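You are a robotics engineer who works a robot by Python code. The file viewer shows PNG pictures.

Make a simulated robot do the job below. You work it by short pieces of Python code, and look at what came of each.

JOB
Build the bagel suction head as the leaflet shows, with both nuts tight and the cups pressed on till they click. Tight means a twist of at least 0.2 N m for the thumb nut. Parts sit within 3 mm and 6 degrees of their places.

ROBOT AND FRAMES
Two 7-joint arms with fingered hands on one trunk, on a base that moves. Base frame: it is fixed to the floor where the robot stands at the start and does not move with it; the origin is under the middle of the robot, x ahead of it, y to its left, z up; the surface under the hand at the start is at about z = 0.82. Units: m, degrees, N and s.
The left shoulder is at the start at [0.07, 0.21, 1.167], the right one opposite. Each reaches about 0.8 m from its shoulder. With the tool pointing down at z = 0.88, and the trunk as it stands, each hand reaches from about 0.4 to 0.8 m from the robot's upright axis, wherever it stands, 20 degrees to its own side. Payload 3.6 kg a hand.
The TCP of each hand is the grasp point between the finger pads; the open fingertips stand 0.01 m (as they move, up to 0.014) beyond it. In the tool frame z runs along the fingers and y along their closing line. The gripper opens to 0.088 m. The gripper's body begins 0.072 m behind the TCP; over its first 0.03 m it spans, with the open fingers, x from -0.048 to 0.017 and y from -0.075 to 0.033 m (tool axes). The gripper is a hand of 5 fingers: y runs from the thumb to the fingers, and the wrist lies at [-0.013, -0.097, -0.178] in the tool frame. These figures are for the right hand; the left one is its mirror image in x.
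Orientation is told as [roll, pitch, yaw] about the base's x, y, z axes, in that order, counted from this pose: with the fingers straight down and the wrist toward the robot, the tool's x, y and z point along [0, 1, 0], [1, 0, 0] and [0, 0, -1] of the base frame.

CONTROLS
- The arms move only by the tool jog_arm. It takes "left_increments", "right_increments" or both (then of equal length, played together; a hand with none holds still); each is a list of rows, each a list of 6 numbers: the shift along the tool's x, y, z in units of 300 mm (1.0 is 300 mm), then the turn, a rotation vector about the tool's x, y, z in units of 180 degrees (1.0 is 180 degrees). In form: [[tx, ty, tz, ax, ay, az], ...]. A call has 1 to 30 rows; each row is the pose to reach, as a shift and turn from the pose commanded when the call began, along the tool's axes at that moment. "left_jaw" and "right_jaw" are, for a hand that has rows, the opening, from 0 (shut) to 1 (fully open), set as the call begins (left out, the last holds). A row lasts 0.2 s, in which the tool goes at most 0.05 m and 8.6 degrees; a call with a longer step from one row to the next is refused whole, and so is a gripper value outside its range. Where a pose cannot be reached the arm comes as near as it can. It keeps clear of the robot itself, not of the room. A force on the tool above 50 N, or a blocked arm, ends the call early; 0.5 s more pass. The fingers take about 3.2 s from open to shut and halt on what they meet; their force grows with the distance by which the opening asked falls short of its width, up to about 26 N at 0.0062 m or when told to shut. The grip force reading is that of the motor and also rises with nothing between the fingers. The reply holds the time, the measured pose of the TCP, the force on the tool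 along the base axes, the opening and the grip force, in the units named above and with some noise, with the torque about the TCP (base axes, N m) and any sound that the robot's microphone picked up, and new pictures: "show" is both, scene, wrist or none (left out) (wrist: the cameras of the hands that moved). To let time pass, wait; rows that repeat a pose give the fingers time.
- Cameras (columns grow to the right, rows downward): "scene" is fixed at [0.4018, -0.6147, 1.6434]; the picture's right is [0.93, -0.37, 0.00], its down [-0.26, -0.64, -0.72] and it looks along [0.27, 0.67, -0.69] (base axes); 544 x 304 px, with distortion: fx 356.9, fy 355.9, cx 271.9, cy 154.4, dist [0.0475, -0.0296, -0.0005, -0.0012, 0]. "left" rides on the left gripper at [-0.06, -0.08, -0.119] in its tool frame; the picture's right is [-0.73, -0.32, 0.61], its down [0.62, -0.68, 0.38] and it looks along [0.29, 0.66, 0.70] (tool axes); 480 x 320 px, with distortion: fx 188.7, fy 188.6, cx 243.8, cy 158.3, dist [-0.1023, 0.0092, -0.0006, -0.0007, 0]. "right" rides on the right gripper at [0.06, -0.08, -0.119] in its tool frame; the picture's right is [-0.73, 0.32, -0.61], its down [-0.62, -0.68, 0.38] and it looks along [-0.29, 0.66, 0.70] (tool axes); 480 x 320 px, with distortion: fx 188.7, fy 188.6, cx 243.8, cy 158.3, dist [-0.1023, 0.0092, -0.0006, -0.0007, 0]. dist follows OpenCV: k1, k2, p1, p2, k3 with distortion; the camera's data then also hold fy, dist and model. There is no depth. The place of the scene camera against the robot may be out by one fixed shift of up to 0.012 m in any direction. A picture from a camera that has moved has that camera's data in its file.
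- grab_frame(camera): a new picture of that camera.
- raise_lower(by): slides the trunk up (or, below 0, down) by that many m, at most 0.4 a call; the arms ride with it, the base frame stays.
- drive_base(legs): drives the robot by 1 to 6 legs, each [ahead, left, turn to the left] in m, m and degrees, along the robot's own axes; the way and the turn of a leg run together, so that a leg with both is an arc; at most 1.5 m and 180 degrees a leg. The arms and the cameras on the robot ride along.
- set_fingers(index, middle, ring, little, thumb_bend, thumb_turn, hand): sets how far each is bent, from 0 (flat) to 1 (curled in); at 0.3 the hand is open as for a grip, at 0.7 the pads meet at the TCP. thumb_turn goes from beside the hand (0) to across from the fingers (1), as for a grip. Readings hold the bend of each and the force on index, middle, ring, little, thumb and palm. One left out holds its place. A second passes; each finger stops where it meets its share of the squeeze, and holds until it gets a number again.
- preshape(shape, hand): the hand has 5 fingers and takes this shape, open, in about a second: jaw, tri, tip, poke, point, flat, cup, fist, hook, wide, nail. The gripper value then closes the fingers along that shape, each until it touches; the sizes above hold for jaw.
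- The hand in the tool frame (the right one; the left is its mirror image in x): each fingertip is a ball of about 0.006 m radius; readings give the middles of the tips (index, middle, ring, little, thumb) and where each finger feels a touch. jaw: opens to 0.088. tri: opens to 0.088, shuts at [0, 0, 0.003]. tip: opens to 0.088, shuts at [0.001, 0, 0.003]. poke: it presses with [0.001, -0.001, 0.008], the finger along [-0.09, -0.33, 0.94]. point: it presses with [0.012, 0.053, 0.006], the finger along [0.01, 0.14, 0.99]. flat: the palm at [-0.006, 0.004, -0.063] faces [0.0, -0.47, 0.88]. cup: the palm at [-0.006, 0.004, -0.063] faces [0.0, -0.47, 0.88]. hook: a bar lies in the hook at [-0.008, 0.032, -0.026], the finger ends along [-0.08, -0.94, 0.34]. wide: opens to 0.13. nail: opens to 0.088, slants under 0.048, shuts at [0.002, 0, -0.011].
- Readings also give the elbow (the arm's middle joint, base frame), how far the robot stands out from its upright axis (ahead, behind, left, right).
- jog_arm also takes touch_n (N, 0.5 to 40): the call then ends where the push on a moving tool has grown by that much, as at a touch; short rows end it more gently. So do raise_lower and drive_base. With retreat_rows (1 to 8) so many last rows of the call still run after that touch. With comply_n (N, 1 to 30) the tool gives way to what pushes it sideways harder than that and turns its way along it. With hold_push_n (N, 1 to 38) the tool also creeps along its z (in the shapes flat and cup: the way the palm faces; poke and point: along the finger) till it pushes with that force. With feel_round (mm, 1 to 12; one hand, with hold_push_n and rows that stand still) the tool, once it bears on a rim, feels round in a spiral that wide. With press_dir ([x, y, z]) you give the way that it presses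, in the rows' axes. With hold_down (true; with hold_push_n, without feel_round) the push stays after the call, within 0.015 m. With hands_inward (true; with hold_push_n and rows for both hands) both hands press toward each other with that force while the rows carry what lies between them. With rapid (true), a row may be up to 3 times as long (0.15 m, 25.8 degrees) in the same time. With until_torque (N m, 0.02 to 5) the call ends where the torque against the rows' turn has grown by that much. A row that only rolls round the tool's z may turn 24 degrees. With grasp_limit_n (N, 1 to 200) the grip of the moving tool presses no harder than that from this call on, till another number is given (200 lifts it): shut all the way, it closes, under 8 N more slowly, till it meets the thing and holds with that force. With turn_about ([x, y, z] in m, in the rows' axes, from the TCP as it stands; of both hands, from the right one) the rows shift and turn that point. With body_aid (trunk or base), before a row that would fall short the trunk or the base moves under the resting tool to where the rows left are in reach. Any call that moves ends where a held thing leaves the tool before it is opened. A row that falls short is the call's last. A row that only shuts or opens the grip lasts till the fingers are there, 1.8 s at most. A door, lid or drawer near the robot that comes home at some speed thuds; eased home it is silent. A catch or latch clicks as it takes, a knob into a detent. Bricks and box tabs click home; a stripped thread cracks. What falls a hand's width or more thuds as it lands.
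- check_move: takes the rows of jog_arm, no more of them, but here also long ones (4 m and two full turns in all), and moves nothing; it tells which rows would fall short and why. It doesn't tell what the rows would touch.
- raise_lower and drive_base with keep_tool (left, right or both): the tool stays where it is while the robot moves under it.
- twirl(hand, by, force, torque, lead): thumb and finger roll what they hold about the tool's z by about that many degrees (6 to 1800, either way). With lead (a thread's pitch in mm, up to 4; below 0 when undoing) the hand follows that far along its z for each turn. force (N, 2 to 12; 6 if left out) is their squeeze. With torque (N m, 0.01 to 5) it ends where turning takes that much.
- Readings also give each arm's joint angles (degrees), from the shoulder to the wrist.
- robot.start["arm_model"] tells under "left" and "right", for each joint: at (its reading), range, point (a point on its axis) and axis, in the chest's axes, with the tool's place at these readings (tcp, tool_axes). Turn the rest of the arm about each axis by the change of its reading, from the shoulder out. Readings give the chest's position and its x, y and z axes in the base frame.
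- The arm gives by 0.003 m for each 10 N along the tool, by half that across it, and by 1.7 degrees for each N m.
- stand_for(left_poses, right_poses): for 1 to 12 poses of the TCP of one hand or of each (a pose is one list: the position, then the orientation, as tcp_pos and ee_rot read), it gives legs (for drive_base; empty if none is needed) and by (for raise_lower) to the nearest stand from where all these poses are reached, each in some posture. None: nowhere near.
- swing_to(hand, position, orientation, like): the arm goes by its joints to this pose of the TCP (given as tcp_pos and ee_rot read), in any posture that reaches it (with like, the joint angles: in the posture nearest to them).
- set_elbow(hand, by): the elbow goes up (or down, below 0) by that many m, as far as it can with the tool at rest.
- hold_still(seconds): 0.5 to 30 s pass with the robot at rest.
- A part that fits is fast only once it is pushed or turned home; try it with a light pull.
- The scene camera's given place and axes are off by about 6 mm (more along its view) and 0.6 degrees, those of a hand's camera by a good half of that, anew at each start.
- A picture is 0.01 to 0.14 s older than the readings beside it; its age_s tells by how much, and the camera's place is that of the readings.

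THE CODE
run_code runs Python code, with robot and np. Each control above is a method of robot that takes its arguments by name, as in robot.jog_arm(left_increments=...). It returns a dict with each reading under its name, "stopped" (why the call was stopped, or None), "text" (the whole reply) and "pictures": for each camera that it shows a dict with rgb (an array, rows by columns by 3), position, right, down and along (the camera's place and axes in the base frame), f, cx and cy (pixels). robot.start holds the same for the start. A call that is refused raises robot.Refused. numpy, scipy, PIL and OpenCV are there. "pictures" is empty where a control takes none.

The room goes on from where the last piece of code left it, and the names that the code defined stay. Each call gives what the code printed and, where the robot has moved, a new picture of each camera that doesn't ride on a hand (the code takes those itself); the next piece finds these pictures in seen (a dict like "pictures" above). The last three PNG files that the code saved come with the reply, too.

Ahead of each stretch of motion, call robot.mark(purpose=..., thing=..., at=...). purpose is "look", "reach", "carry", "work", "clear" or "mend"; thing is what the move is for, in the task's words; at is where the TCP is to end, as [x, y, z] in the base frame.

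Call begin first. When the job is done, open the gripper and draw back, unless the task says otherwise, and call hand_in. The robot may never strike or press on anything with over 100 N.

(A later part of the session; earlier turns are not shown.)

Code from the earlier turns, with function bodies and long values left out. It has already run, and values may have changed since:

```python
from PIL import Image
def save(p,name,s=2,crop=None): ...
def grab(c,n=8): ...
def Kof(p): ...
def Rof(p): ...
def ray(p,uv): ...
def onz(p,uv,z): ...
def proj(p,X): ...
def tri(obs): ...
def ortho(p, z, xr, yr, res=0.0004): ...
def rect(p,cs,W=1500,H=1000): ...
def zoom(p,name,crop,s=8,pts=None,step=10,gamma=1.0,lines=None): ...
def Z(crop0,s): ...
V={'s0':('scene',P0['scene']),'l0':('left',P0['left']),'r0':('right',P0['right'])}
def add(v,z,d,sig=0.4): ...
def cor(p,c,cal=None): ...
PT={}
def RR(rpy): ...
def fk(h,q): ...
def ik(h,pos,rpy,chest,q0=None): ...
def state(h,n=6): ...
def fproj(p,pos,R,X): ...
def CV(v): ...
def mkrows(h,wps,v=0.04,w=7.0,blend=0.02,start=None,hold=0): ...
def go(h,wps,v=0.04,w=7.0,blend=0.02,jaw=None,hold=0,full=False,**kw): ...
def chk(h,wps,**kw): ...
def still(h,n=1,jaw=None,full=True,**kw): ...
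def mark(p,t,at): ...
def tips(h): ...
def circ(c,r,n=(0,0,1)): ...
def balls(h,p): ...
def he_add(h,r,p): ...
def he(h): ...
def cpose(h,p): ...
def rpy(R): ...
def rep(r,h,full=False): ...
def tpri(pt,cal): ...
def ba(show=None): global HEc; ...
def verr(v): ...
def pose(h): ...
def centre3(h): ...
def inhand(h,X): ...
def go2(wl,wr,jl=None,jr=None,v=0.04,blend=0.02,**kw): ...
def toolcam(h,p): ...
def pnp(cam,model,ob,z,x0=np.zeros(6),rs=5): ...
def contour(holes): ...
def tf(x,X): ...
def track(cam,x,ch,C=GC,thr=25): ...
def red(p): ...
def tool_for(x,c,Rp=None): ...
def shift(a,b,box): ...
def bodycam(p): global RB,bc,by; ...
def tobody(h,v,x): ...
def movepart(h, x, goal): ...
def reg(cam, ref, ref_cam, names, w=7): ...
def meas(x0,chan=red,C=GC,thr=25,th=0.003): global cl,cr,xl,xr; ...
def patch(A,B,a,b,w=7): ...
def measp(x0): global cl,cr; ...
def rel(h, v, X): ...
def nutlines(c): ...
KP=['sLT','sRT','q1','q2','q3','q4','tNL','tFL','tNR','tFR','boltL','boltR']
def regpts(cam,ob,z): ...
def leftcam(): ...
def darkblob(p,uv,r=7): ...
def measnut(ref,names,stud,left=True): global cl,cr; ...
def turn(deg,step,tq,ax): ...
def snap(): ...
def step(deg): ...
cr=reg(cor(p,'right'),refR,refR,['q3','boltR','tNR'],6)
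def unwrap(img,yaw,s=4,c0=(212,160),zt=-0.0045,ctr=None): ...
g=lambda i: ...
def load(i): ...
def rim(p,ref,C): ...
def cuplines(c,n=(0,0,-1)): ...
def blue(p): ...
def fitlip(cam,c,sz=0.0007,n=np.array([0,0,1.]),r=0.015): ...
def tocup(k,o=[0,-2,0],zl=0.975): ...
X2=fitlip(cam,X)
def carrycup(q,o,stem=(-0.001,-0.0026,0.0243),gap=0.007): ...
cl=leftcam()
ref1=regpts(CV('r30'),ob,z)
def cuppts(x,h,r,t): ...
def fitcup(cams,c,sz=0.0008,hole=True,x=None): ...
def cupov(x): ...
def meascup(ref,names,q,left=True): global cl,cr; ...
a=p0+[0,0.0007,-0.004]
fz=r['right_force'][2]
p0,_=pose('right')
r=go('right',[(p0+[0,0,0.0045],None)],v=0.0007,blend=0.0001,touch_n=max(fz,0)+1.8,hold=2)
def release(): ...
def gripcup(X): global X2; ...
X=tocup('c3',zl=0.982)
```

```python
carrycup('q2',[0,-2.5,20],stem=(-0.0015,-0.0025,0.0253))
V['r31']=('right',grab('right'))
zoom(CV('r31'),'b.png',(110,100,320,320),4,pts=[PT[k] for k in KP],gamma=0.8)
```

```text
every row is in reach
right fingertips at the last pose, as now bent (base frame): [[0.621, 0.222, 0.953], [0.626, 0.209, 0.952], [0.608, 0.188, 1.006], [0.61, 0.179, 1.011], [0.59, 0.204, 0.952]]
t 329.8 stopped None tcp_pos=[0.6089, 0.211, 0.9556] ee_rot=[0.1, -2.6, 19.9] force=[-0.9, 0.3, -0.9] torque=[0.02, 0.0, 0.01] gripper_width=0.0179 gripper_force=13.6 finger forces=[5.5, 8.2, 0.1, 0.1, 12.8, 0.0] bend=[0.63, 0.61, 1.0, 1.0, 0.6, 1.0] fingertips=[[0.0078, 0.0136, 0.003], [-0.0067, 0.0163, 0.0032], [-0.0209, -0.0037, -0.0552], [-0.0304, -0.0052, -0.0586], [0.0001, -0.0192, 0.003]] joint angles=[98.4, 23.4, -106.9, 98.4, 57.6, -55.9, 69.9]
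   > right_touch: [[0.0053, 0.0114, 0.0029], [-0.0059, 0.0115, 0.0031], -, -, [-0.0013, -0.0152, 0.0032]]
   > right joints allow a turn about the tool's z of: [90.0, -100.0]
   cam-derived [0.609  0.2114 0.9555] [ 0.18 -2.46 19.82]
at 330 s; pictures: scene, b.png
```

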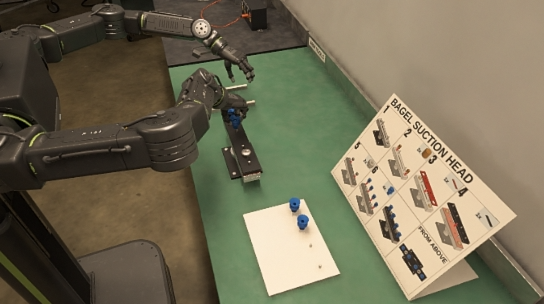

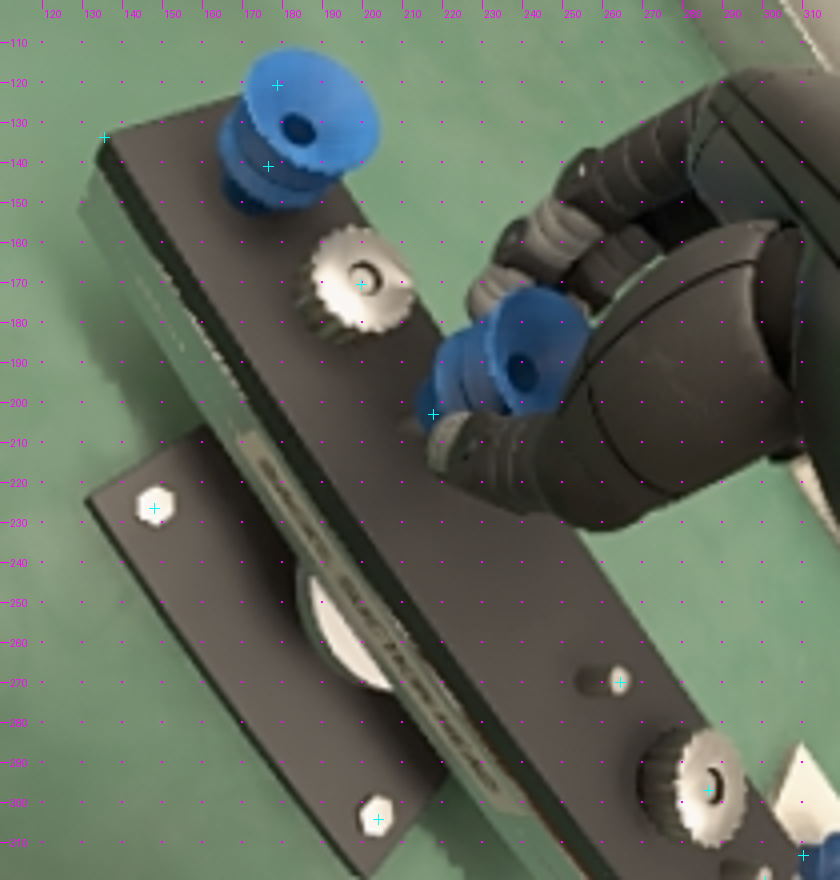

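```python
z=Z((110,100),4);ob=dict(q3=(619,680),boltL=(156,506),boltR=(377,816),tNL=(105,133),sLT=(362,281))
ref2=regpts(CV('r31'),ob,z);N2=list(ob)
def lower(ref,N,q,left=False):
    x,d=meascup(ref,N,q,left)
    e=d[:2]-[0,0.0006];assert np.linalg.norm(e)<0.003 and np.abs(np.degrees(x[3:])).max()<5
    p0,_=pose('right');a=p0+[-e[0]*0.85,-e[1]*0.85,-max(d[2]-0.0045,0)]
    r=go('right',[(a,None),([a[0],a[1],p0[2]-d[2]-0.0135],None)],v=0.004,blend=0.0005,touch_n=4)
    return r,meascup(ref,N,q,left)
r,(x,d)=lower(ref2,N2,'q2')
```

```text
reg [-0.5 -0.7 -0.1] [ 0.2 -0.2 -0.3 -0.2  0.3  0.1 -0.1  0.3 -0.2  0. ]
reg 5 [-0.5 -0.7 -0.1] [-0.   0.   0.   0.  -0.   0.  -0.   0.   0.1 -0. ]
cup top [0.6067 0.2091 0.9686] tilt [ 0.5 -0.8] stem [0.6072 0.2094 0.9319] [19, 5, 12, 16] 0.3
stem-nipple [-1.8  0.5  7.8]
t 332.0 stopped stopped in row 8 (right hand): the force on the tool changed by as much as was asked; the commanded pose now lies on the row's line, as far along as the tool got tcp_pos=[0.6097, 0.2118, 0.9374] ee_rot=[0.1, -2.4, 19.9] force=[-2.4, 1.5, -0.9] torque=[-0.01, -0.01, -0.01] gripper_width=0.0179 gripper_force=14.6
   > right_touch: [[0.0048, 0.0112, 0.0033], [-0.0058, 0.0131, 0.003], -, -, [-0.0005, -0.015, 0.0021]]
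   > right joints allow a turn about the tool's z of: [90.0, -100.0]
   > heard: snap
   > stopped in row 8 (right hand): the force on the tool changed by as much as was asked; the commanded pose now lies on the row's line, as far along as the tool got
   cam-derived [0.6101 0.2119 0.9371] [ 0.18 -2.43 19.88]
reg 5 [-0.5 -0.7  0.2] [ 0.   0.   0.   0.  -0.  -0.   0.  -0.1 -0.1  0.1]
cup top [0.6079 0.2094 0.9497] tilt [ 0.3 -2. ] stem [0.6092 0.2096 0.913 ] [20, 4, 12, 17] 0.3
stem-nipple [  0.1   0.7 -11. ]
at 332 s; pictures: scene, a.png
```

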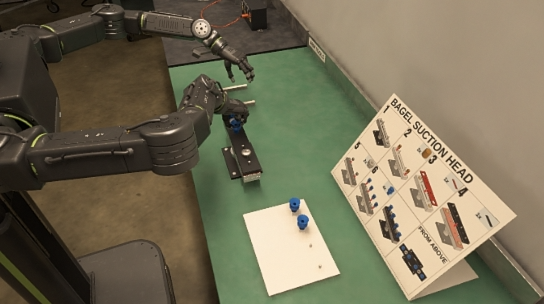

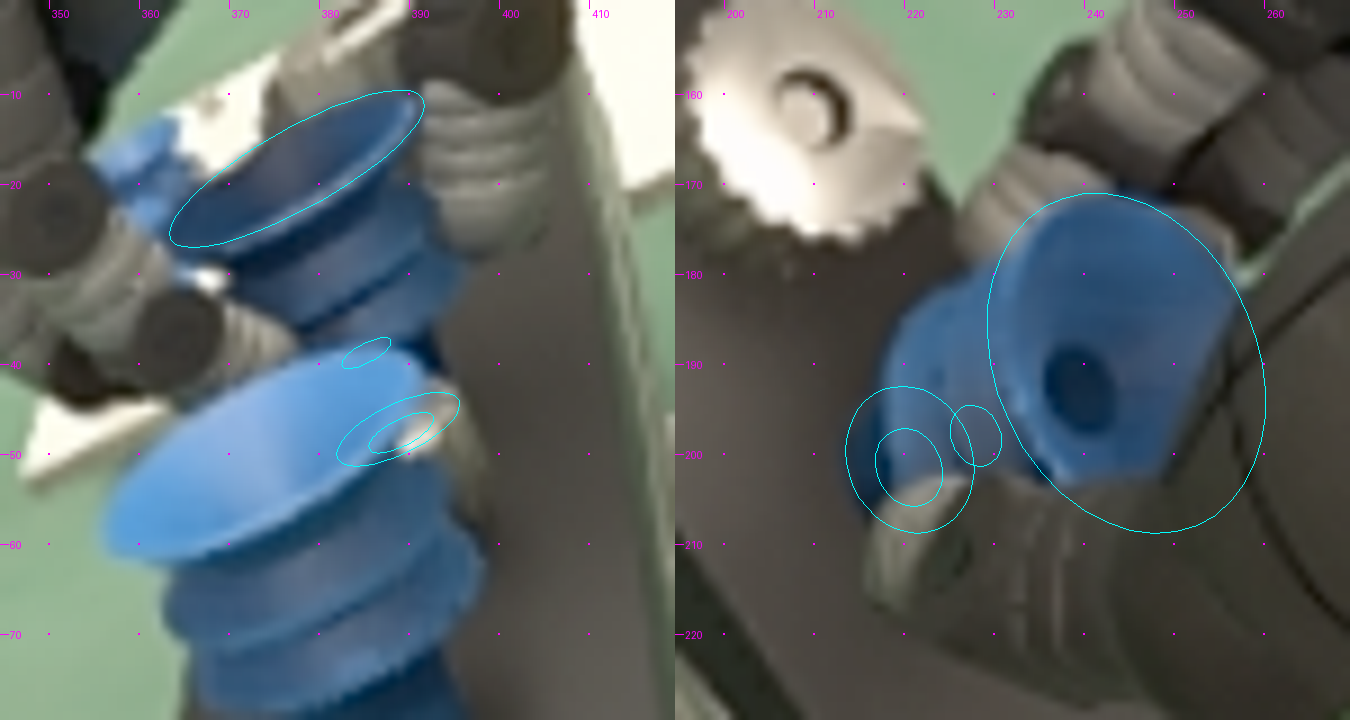

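```python
def presspull(ref,N,q):
    mark('work','cup',pose('right')[0])
    r=still('right',3,hold_push_n=7,full=False);x,d1=meascup(ref,N,q,False)
    fz=r['right_force'][2];p0,_=pose('right')
    r=go('right',[(p0+[0,0,0.0045],None)],v=0.0007,blend=0.0001,touch_n=max(fz,0)+2.0,hold=2);x,d2=meascup(ref,N,q,False)
    return d2[2]<-0.0098 and 'heard' not in r['text']
ok=presspull(ref2,N2,'q2');print(ok)
if ok:
    release();X=tocup('c2',zl=0.982);gripcup(X)
```

```text
t 332.8 stopped None tcp_pos=[0.6097, 0.2106, 0.9363] ee_rot=[0.1, -2.5, 19.9] force=[-1.6, 1.6, 5.8] torque=[0.0, 0.0, 0.02] gripper_width=0.0179 gripper_force=13.9
   > right_mean force: [-1.69, 1.81, 3.26]
   > right_touch: [[0.0053, 0.0113, 0.0036], [-0.0063, 0.0117, 0.0031], -, -, [0.0011, -0.0156, 0.0031]]
   > right joints allow a turn about the tool's z of: [90.0, -100.0]
   cam-derived [0.6099 0.2111 0.9366] [ 0.13 -2.59 19.94]
reg 5 [-0.3 -0.5 -0.5] [-0.   0.1  0.  -0.1 -0.2 -0.   0.1 -0.2  0.1  0.2]
cup top [0.6086 0.2095 0.9494] tilt [-0.  -1.2] stem [0.6093 0.2095 0.9128] [20, 5, 12, 17] 0.27
stem-nipple [  0.3   0.6 -11.3]
t 335.2 stopped None tcp_pos=[0.6094, 0.2118, 0.9366] ee_rot=[0.1, -2.4, 19.9] force=[-2.0, 2.6, -0.8] torque=[0.01, -0.03, 0.01] gripper_width=0.0181 gripper_force=14.1
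   > right_mean force: [-2.41, 2.25, -0.63]
   > right_touch: [[0.005, 0.0116, 0.0028], [-0.0059, 0.0116, 0.0031], -, -, [-0.0017, -0.0148, 0.0039]]
   > right joints allow a turn about the tool's z of: [90.0, -100.0]
   cam-derived [0.6097 0.2117 0.9364] [ 0.15 -2.36 19.87]
reg 5 [ 0.  -0.3  0.7] [ 0.1  0.1  0.  -0.1 -0.1 -0.2 -0.  -0.1 -0.   0.2]
cup top [0.6082 0.2094 0.9495] tilt [ 0.3 -2.1] stem [0.6095 0.2096 0.9128] [19, 5, 12, 16] 0.28
stem-nipple [  0.5   0.7 -11.2]
True
t 337.0 stopped None tcp_pos=[0.6112, 0.2111, 0.9372] ee_rot=[0.1, -2.4, 19.9] force=[-0.7, 0.5, -0.7] torque=[0.0, -0.01, -0.03] gripper_width=0.0474 gripper_force=0.1
   > right_mean force: [-0.41, 0.72, -0.05]
   > right joints allow a turn about the tool's z of: [90.0, -100.0]
   cam-derived [0.6112 0.2111 0.937 ] [ 0.04 -2.47 19.77]
every row is in reach
right fingertips at the last pose, as now bent (base frame): [[0.711, -0.127, 0.851], [0.711, -0.142, 0.85], [0.673, -0.156, 0.899], [0.672, -0.166, 0.904], [0.65, -0.135, 0.849]]
t 340.9 stopped None tcp_pos=[0.6804, -0.1355, 0.8849] ee_rot=[-0.4, -2.2, 0.2] force=[-0.6, 0.1, -1.0] torque=[-0.03, -0.03, 0.0] gripper_width=0.0475 gripper_force=0.1
   > right joints allow a turn about the tool's z of: [100.0, -10.0]
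   cam-derived [ 0.6803 -0.1349  0.8855] [-0.27 -2.12  0.2 ]
lip [ 0.6779 -0.1354  0.8649] [-3.  -1.3] 71 0.2
seen [-0.516   0.1296  0.0298]
t 342.4 stopped None tcp_pos=[0.6777, -0.1354, 0.8523] ee_rot=[0.2, -2.3, 0.3] force=[0.4, -0.4, -0.5] torque=[0.0, 0.01, -0.02] gripper_width=0.0475 gripper_force=0.1
   > right joints allow a turn about the tool's z of: [100.0, -10.0]
   cam-derived [ 0.6777 -0.1355  0.8523] [ 0.11 -2.21  0.21]
lip [-0.001   0.0005 -0.0126] [-0.4  0.4] 39 0.15
t 344.0 stopped None tcp_pos=[0.6776, -0.1355, 0.8523] ee_rot=[0.2, -2.3, 0.2] force=[0.0, 0.2, 0.1] torque=[-0.04, 0.01, 0.0] gripper_width=0.0238 gripper_force=5.5 finger forces=[1.9, 2.8, 0.1, 0.0, 4.3, 0.0] bend=[0.62, 0.6, 0.99, 1.0, 0.57, 1.0] fingertips=[[0.0078, 0.0142, 0.0031], [-0.0071, 0.0168, 0.0037], [-0.0215, -0.0062, -0.0516], [-0.0303, -0.0062, -0.0572], [0.0001, -0.0185, 0.0023]] joint angles=[87.4, 53.0, -112.3, 77.9, 64.7, -32.2, 44.5]
   > right_mean force: [0.22, 0.0, 0.25]
   > right_touch: [[0.0048, 0.012, 0.0029], [-0.0066, 0.0128, 0.0029], -, -, [-0.0014, -0.0151, 0.0023]]
   > right joints allow a turn about the tool's z of: [100.0, -10.0]
   cam-derived [ 0.6776 -0.1356  0.8523] [ 0.12 -2.2   0.18]
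lip [-0.0017 -0.0001 -0.0125] [-0.5 -0.6] 39 0.17
at 344 s; pictures: scene, a.png, b.png, c.png
```

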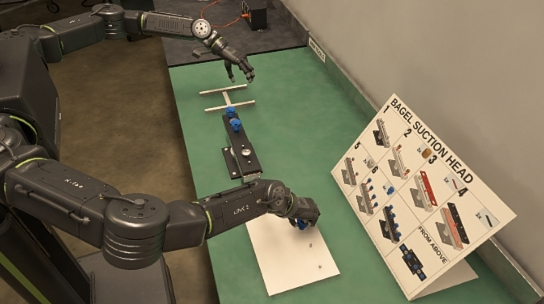

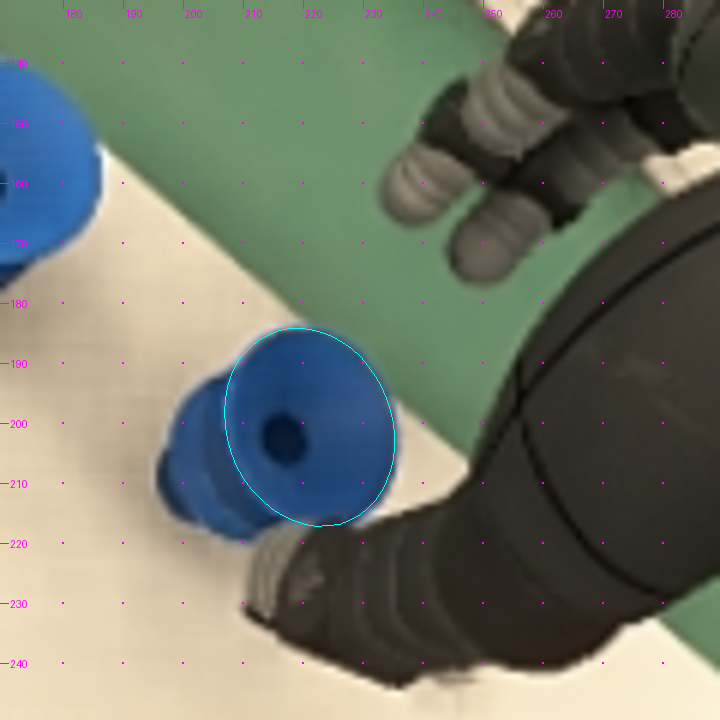

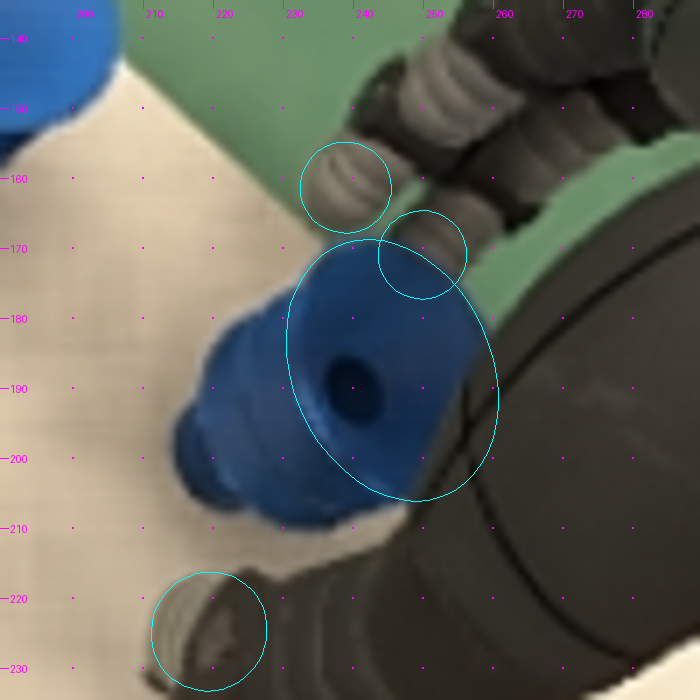

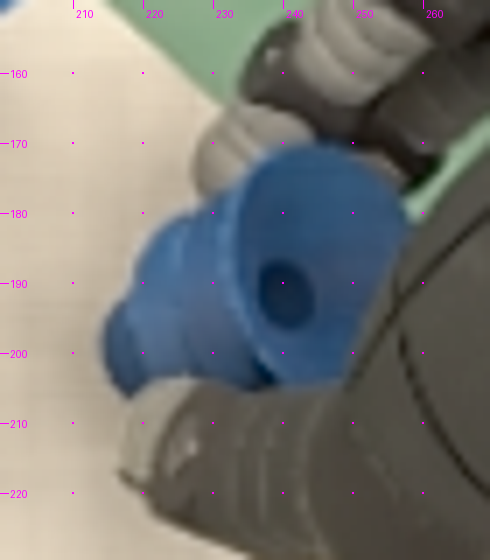

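```python
carrycup('q3',[0,-1.5,15],stem=(-0.0015,-0.001,0.0243))
V['r32']=('right',grab('right'))
zoom(CV('r32'),'b.png',(90,90,320,320),4,pts=[PT[k] for k in KP],gamma=0.8)
```

```text
every row is in reach
right fingertips at the last pose, as now bent (base frame): [[0.62, 0.142, 0.953], [0.626, 0.128, 0.953], [0.606, 0.109, 1.008], [0.608, 0.1, 1.013], [0.59, 0.126, 0.954]]
t 347.5 stopped None tcp_pos=[0.6078, 0.1287, 0.9573] ee_rot=[0.1, -1.2, 14.8] force=[1.1, -0.4, -0.5] torque=[0.01, 0.01, -0.01] gripper_width=0.0205 gripper_force=10.1 finger forces=[3.9, 6.6, 0.1, 0.0, 8.6, 0.1] bend=[0.62, 0.61, 1.0, 1.0, 0.58, 1.0] fingertips=[[0.0067, 0.0136, 0.0028], [-0.0064, 0.0157, 0.0034], [-0.022, -0.0035, -0.0548], [-0.0307, -0.0038, -0.0587], [0.0001, -0.0185, 0.0023]] joint angles=[99.6, 35.6, -108.1, 104.4, 58.4, -56.1, 67.7]
   > right_touch: [[0.005, 0.0128, 0.0033], [-0.0055, 0.0133, 0.0017], -, -, [-0.0009, -0.0149, 0.0023]]
   > right joints allow a turn about the tool's z of: [100.0, -110.0]
   cam-derived [0.6084 0.1285 0.957 ] [ 0.17 -1.08 14.89]
at 348 s; pictures: scene, b.png
```

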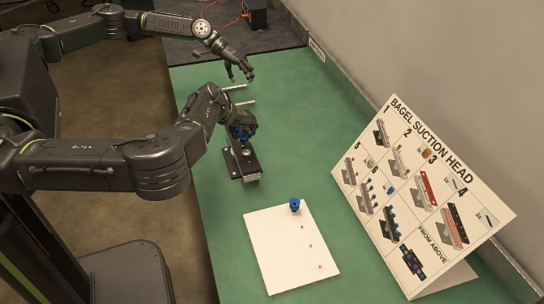

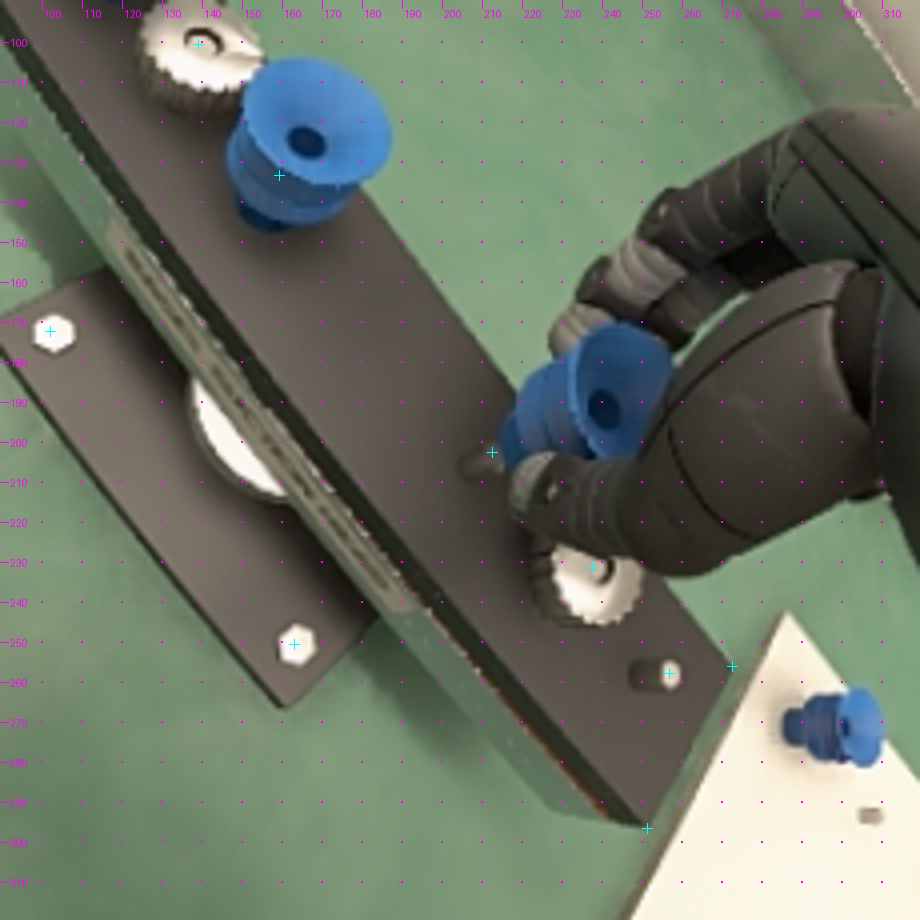

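```python
z=Z((90,90),4);ob=dict(q4=(670,674),boltL=(54,333),boltR=(297,645),tNR=(646,829),tFR=(734,668),sLT=(202,45))
ref3=regpts(CV('r32'),ob,z);N3=list(ob)
r,(x,d)=lower(ref3,N3,'q3')
```

```text
reg [-0.3  0.6  0.3] [ 0.1 -0.1 -0.3 -0.1 -0.1  0.1  0.6 -0.1 -0.2 -0.2 -0.3  0.3]
reg 6 [-0.3  0.5  0.3] [-0.1 -0.  -0.  -0.  -0.1 -0.   0.1  0.   0.1  0.   0.   0. ]
cup top [0.6069 0.1272 0.9713] tilt [ 0.3 -1.3] stem [0.6078 0.1274 0.9346] [19, 4, 12, 18] 0.29
stem-nipple [ 3.  -1.5 10.4]
Traceback (most recent call last):
  File "code93", line 4, in <module>
    r,(x,d)=lower(ref3,N3,'q3')
            ~~~~~^^^^^^^^^^^^^^
  File "code90", line 6, in lower
    e=d[:2]-[0,0.0006];assert np.linalg.norm(e)<0.003 and np.abs(np.degrees(x[3:])).max()<5
                              ^^^^^^^^^^^^^^^^^^^^^^^^^^^^^^^^^^^^^^^^^^^^^^^^^^^^^^^^^^^^^
AssertionError
at 348 s; pictures: a.png
```

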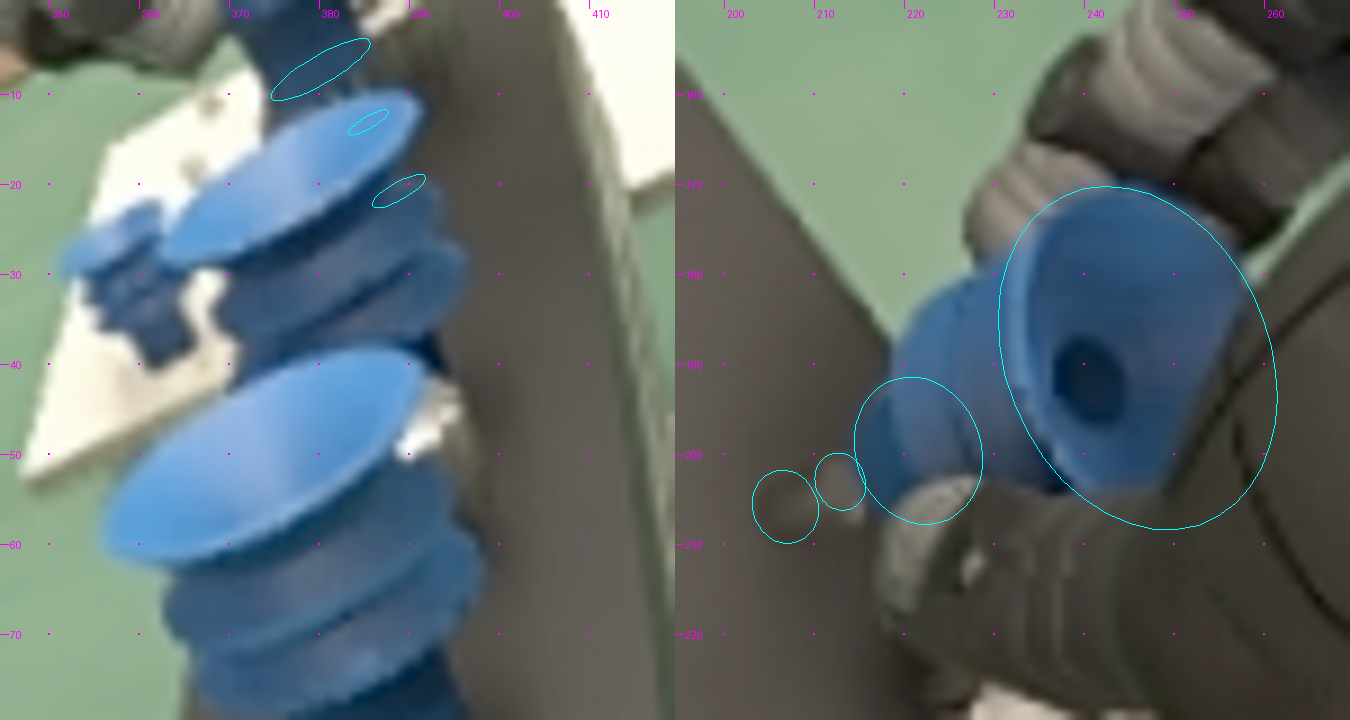

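```python
p0,_=pose('right')
go('right',[(p0+[-0.0024,0.0013,-0.004],None)],v=0.006)
PT['q3']=PT['q3']+[0,-0.0004,0]
r,(x,d)=lower(ref3,N3,'q3')
```

```text
t 348.2 stopped None tcp_pos=[0.6061, 0.1311, 0.9532] ee_rot=[0.1, -1.2, 14.8] force=[-1.5, 0.4, -0.3] torque=[0.0, 0.01, 0.0] gripper_width=0.0206 gripper_force=10.2
   > right_touch: [[0.005, 0.012, 0.0032], [-0.0058, 0.0138, 0.0035], -, -, [-0.0008, -0.0152, 0.0033]]
   > right joints allow a turn about the tool's z of: [100.0, -110.0]
   cam-derived [0.606  0.1316 0.9528] [ 0.15 -1.08 14.86]
reg 6 [-0.2 -1.4  1.3] [-0.7 -0.4 -0.  -0.1 -0.3 -0.4  1.  -0.2  0.3  0.8 -0.2  0.3]
cup top [0.6043 0.1291 0.9675] tilt [ 0.5 -1.1] stem [0.6051 0.1294 0.9308] [19, 5, 12, 18] 0.28
stem-nipple [0.3 0.9 6.7]
t 350.2 stopped stopped in row 7 (right hand): the force on the tool changed by as much as was asked; the commanded pose now lies on the row's line, as far along as the tool got tcp_pos=[0.6044, 0.1327, 0.9353] ee_rot=[0.1, -1.2, 14.8] force=[1.0, 0.3, 0.7] torque=[-0.01, -0.01, -0.04] gripper_width=0.0201 gripper_force=12.7
   > right_touch: [[0.005, 0.0111, 0.0031], [-0.0063, 0.0125, 0.0036], -, -, [-0.0022, -0.0148, 0.0021]]
   > right joints allow a turn about the tool's z of: [100.0, -110.0]
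   > heard: snap
   > stopped in row 7 (right hand): the force on the tool changed by as much as was asked; the commanded pose now lies on the row's line, as far along as the tool got
   cam-derived [0.6049 0.1323 0.9356] [ 0.18 -1.18 14.83]
reg 5 [-1.5 -1.4  1.6] [-1.3 -1.7  0.2 -0.5 -0.3 -1.3  2.   3.2 -0.3  0.5]
cup top [0.602  0.1287 0.9519] tilt [ 0.3 -2.6] stem [0.6037 0.1288 0.9152] [19, 4, 12, 18] 0.35
stem-nipple [-1.1  0.3 -8.9]
at 350 s; pictures: scene, a.png
```

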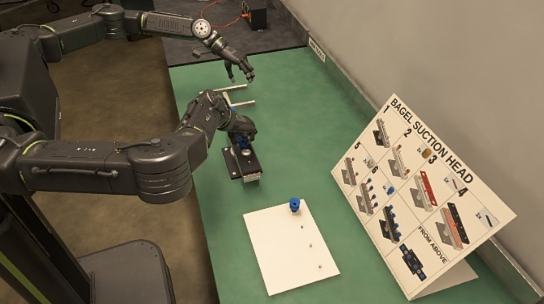

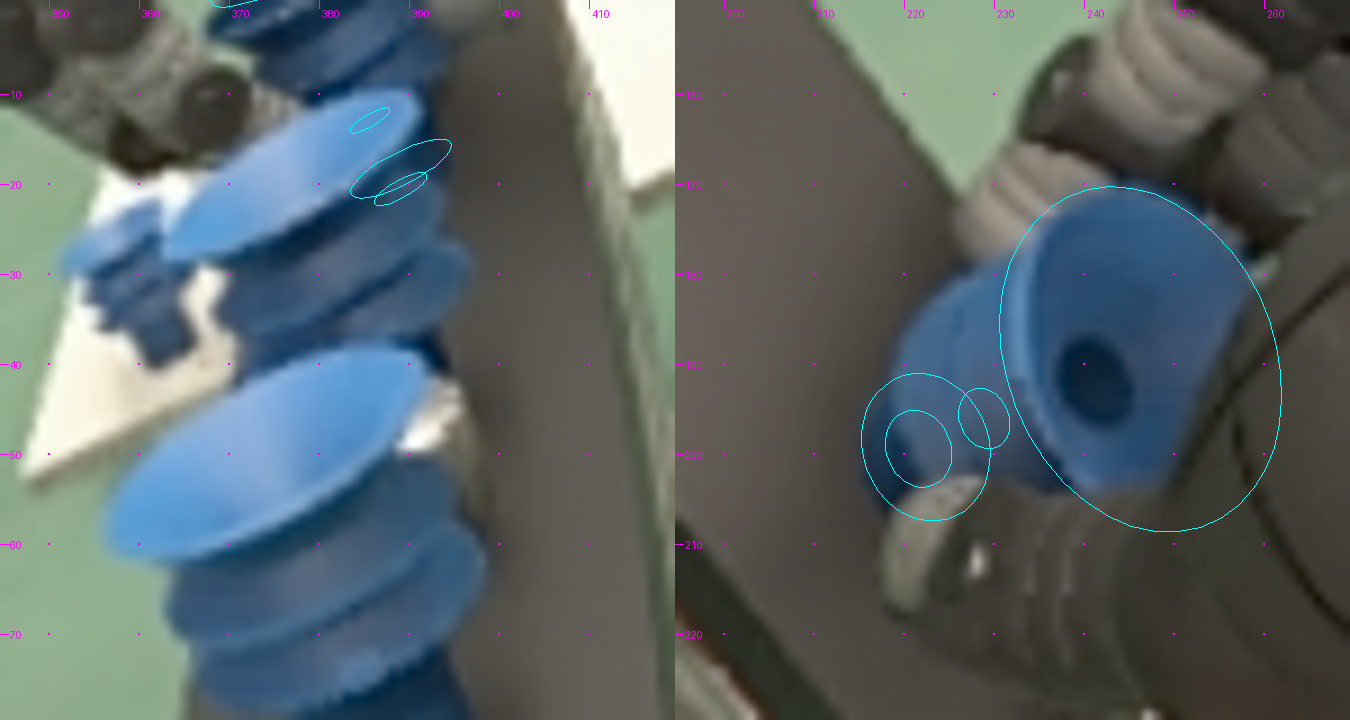

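```python
def presspull(ref,N,q):
    mark('work','cup',pose('right')[0])
    r=still('right',3,hold_push_n=7,full=False);x,d1=meascup(ref,N,q,False)
    fz=r['right_force'][2];p0,_=pose('right')
    r=go('right',[(p0+[0,0,0.0052],None)],v=0.001,blend=0.0001,touch_n=max(fz,0)+2.2,hold=2);x,d2=meascup(ref,N,q,False)
    return d2[2]<-0.0098 and 'heard' not in r['text']
N3=['q4','boltL','boltR','sLT']
ok=presspull(ref3,N3,'q3');print(ok)
if ok:
    release();X=tocup('c1',zl=0.982);gripcup(X)
```

```text
t 351.3 stopped None tcp_pos=[0.6058, 0.1327, 0.9348] ee_rot=[0.2, -1.3, 14.9] force=[-0.3, 0.7, 8.1] torque=[-0.04, 0.03, 0.03] gripper_width=0.0204 gripper_force=13.7
   > right_mean force: [-0.45, -0.16, 4.85]
   > right_touch: [[0.0051, 0.0111, 0.003], [-0.0068, 0.0121, 0.0032], -, -, [-0.0021, -0.0144, 0.0024]]
   > right joints allow a turn about the tool's z of: [100.0, -110.0]
   cam-derived [0.6057 0.1323 0.9344] [ 0.16 -1.3  14.85]
reg 4 [-0.4 -0.1  0.5] [ 0.2 -0.2 -0.1  0.   0.1 -0.  -0.2  0.1]
cup top [0.6049 0.1292 0.9485] tilt [ 0.4 -0.8] stem [0.6054 0.1295 0.9118] [18, 5, 12, 18] 0.31
stem-nipple [  0.6   0.9 -12.4]
t 353.3 stopped None tcp_pos=[0.6045, 0.1328, 0.9363] ee_rot=[0.1, -1.0, 14.9] force=[-0.9, 0.3, -2.1] torque=[0.02, 0.01, 0.06] gripper_width=0.0191 gripper_force=14.3
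   > right_mean force: [-1.05, 0.72, -2.95]
   > right_touch: [[0.0056, 0.0109, 0.0033], [-0.0073, 0.013, 0.0028], -, -, [-0.0017, -0.0146, 0.0019]]
   > right joints allow a turn about the tool's z of: [100.0, -110.0]
   cam-derived [0.6046 0.1328 0.9365] [ 0.16 -1.11 14.87]
reg 4 [ 0.4 -1.1 -0.7] [ 0.2 -0.1 -0.  -0.   0.1 -0.  -0.2  0.2]
cup top [0.6033 0.1295 0.9497] tilt [ 0.3 -2.9] stem [0.6052 0.1297 0.9131] [18, 4, 12, 17] 0.3
stem-nipple [  0.4   1.1 -11.1]
True
t 355.1 stopped None tcp_pos=[0.6052, 0.1315, 0.9366] ee_rot=[0.1, -1.0, 14.9] force=[0.7, 0.4, 0.0] torque=[0.01, 0.0, -0.03] gripper_width=0.0485 gripper_force=0.0
   > right_mean force: [-0.09, -0.01, -0.81]
   > right joints allow a turn about the tool's z of: [100.0, -110.0]
   cam-derived [0.6053 0.132  0.9367] [ 0.14 -1.13 14.94]
every row is in reach
right fingertips at the last pose, as now bent (base frame): [[0.713, -0.067, 0.849], [0.713, -0.083, 0.849], [0.675, -0.096, 0.899], [0.675, -0.106, 0.905], [0.652, -0.075, 0.848]]
t 358.1 stopped None tcp_pos=[0.6832, -0.0752, 0.8838] ee_rot=[0.1, -2.3, -0.2] force=[0.9, -0.4, -0.5] torque=[0.03, 0.0, -0.02] gripper_width=0.0486 gripper_force=0.0
   > right joints allow a turn about the tool's z of: [100.0, -20.0]
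   cam-derived [ 0.6826 -0.0752  0.8843] [-0.02 -2.3  -0.18]
lip [ 0.682  -0.0748  0.8651] [-0.9 -2.1] 65 0.2
seen [-0.3225  0.8254  0.2278]
t 359.5 stopped None tcp_pos=[0.6828, -0.0749, 0.8513] ee_rot=[0.3, -1.7, -0.2] force=[0.7, 0.0, 0.7] torque=[0.03, -0.01, 0.01] gripper_width=0.0486 gripper_force=0.0
   > right joints allow a turn about the tool's z of: [100.0, -10.0]
   cam-derived [ 0.6822 -0.0745  0.8519] [ 0.31 -1.82 -0.24]
lip [-0.0014 -0.0001 -0.013 ] [ 0.1 -0.1] 39 0.12
t 361.1 stopped None tcp_pos=[0.6831, -0.0748, 0.8513] ee_rot=[0.3, -1.7, -0.2] force=[0.3, 0.2, -0.3] torque=[0.0, -0.02, 0.02] gripper_width=0.0233 gripper_force=5.6 finger forces=[1.9, 3.8, 0.0, 0.1, 4.9, 0.1] bend=[0.62, 0.61, 0.98, 1.0, 0.58, 1.0] fingertips=[[0.007, 0.0151, 0.0031], [-0.0073, 0.0164, 0.0034], [-0.0214, -0.0066, -0.0517], [-0.0296, -0.0069, -0.056], [-0.0003, -0.0196, 0.0025]] joint angles=[87.1, 47.4, -111.3, 80.9, 57.2, -37.7, 56.3]
   > right_mean force: [0.0, 0.01, 0.39]
   > right_touch: [[0.0044, 0.012, 0.0028], [-0.0057, 0.0129, 0.0034], -, -, [-0.0007, -0.0148, 0.0025]]
   > right joints allow a turn about the tool's z of: [100.0, -10.0]
   cam-derived [ 0.6825 -0.0744  0.8518] [ 0.28 -1.81 -0.25]
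lip [-0.0023 -0.0004 -0.013 ] [-0.8 -0.3] 38 0.18
at 361 s; pictures: scene, a.png, b.png, c.png
```

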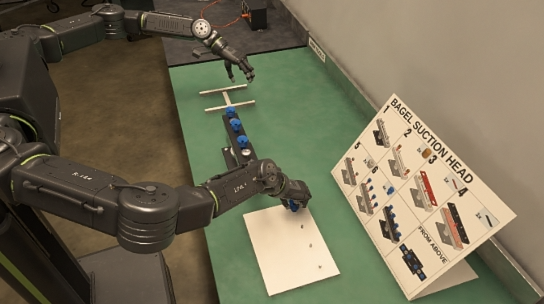

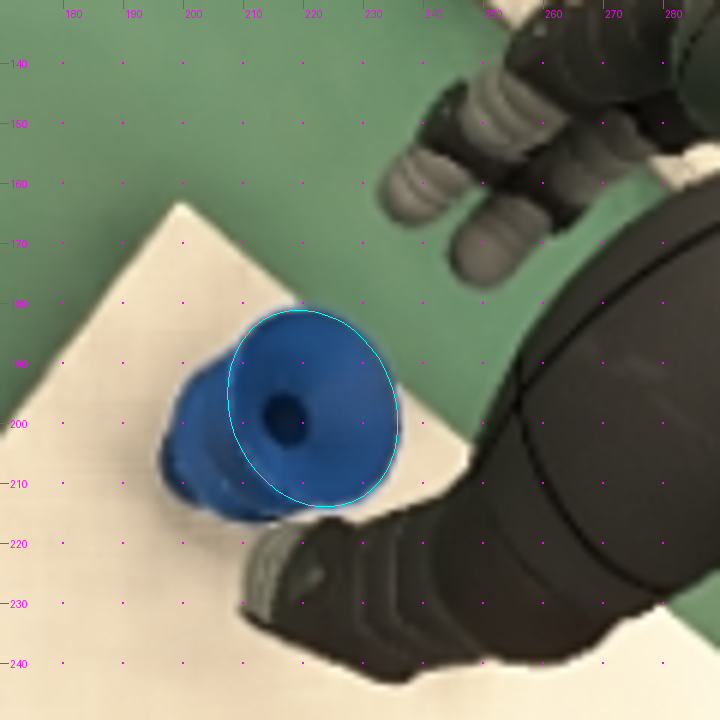

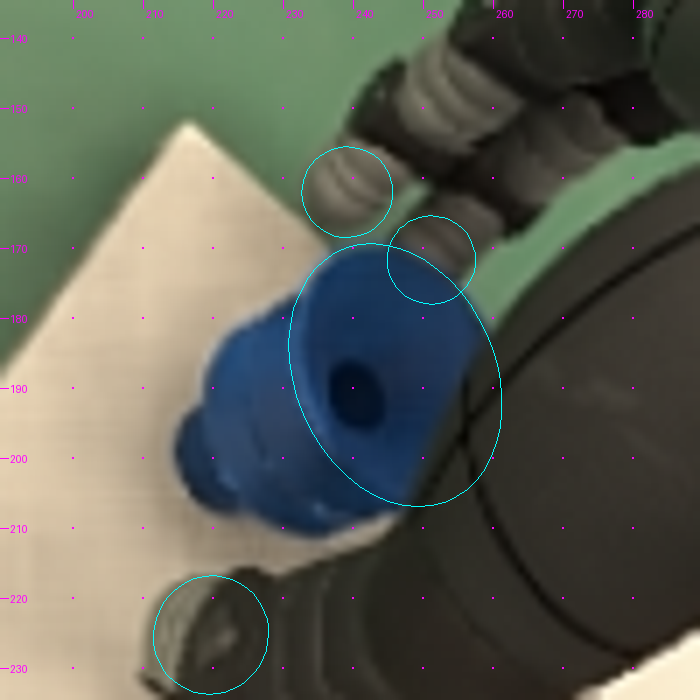

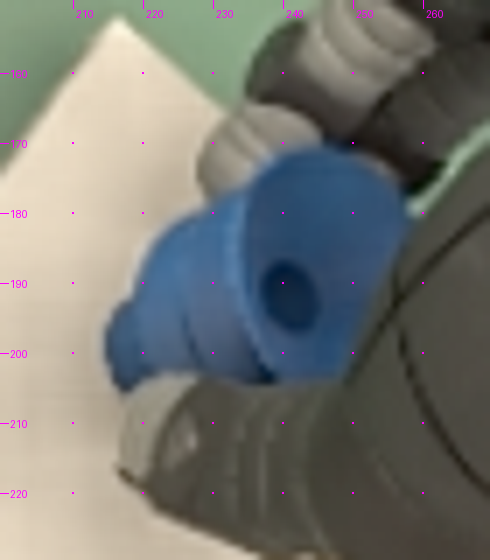

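```python
carrycup('q4',[0,-1.3,10],stem=(-0.002,-0.001,0.0238))
V['r33']=('right',grab('right'))
zoom(CV('r33'),'b.png',(70,80,300,290),4,pts=[PT[k] for k in KP],gamma=0.8)
```

```text
every row is in reach
right fingertips at the last pose, as now bent (base frame): [[0.615, 0.07, 0.952], [0.618, 0.057, 0.952], [0.597, 0.039, 1.006], [0.598, 0.03, 1.011], [0.583, 0.058, 0.952]]
t 363.4 stopped None tcp_pos=[0.6033, 0.062, 0.9546] ee_rot=[-0.5, -1.3, 10.4] force=[-0.6, 0.1, -0.1] torque=[0.03, 0.0, 0.0] gripper_width=0.0197 gripper_force=9.7 finger forces=[3.7, 7.0, 0.0, 0.0, 9.3, 0.1] bend=[0.62, 0.6, 1.0, 1.0, 0.59, 1.0] fingertips=[[0.0084, 0.0138, 0.0032], [-0.0073, 0.0158, 0.0047], [-0.0221, -0.0044, -0.0551], [-0.0308, -0.0046, -0.0588], [-0.0001, -0.0177, 0.0023]] joint angles=[99.9, 45.9, -109.0, 109.3, 56.3, -56.5, 66.6]
   > right_touch: [[0.0052, 0.0107, 0.0032], [-0.0065, 0.0129, 0.0028], -, -, [-0.0012, -0.0138, 0.0016]]
   > right joints allow a turn about the tool's z of: [100.0, -110.0]
   cam-derived [0.603  0.0614 0.954 ] [-0.58 -1.24 10.32]
at 363 s; pictures: scene, b.png
```

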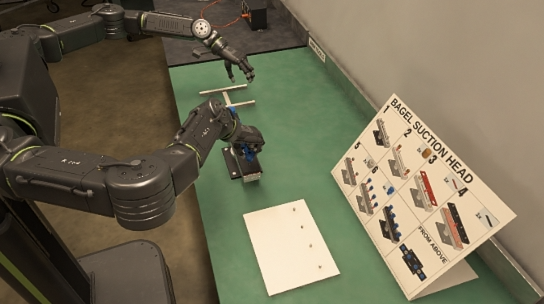

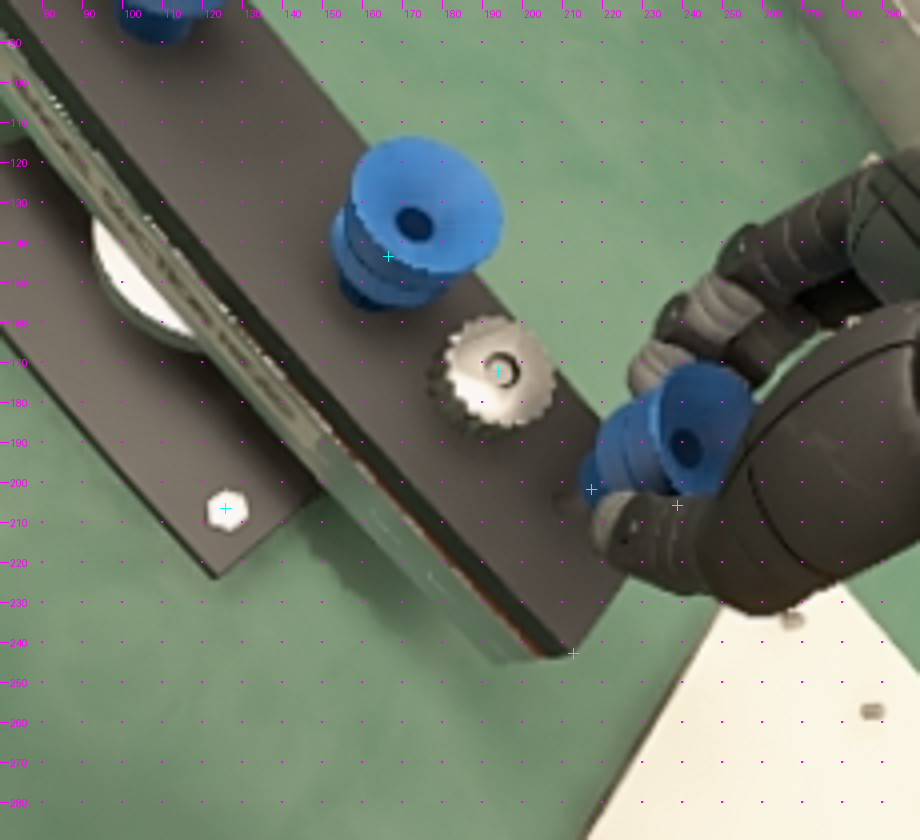

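```python
z=Z((70,80),4);ob=dict(sRT=(500,372),boltR=(227,510),tNR=(571,656))
ref4=regpts(CV('r33'),ob,z);N4=list(ob)
r,(x,d)=lower(ref4,N4,'q4')
```

```text
reg [0.1 0.3 0.4] [-0.4  0.3 -0.3  0.   0.6 -0.3]
reg 3 [0.2 0.2 0.3] [ 0.1 -0.1  0.   0.  -0.1  0. ]
cup top [0.6008 0.0597 0.9683] tilt [-0.  -1.1] stem [0.6015 0.0597 0.9316] [18, 4, 11, 19] 0.28
stem-nipple [0.6 0.6 7.5]
t 365.4 stopped None tcp_pos=[0.6017, 0.0627, 0.9352] ee_rot=[-0.5, -1.4, 10.4] force=[1.1, -0.1, 2.6] torque=[0.02, 0.0, 0.03] gripper_width=0.0213 gripper_force=13.1
   > right_touch: [[0.0047, 0.0112, 0.0023], [-0.0066, 0.0127, 0.0028], -, -, [-0.0014, -0.0141, 0.002]]
   > right joints allow a turn about the tool's z of: [100.0, -110.0]
   > heard: snap
   cam-derived [0.6015 0.0623 0.9351] [-0.5  -1.38 10.38]
reg 3 [ 0.4 -0.6 -0.5] [-0.1  0.   0.1  0.1  0.1 -0.1]
cup top [0.5998 0.0597 0.9494] tilt [-0.1 -2.3] stem [0.6012 0.0597 0.9127] [18, 4, 12, 18] 0.32
stem-nipple [  0.3   0.6 -11.4]
at 365 s; pictures: scene, a.png
```

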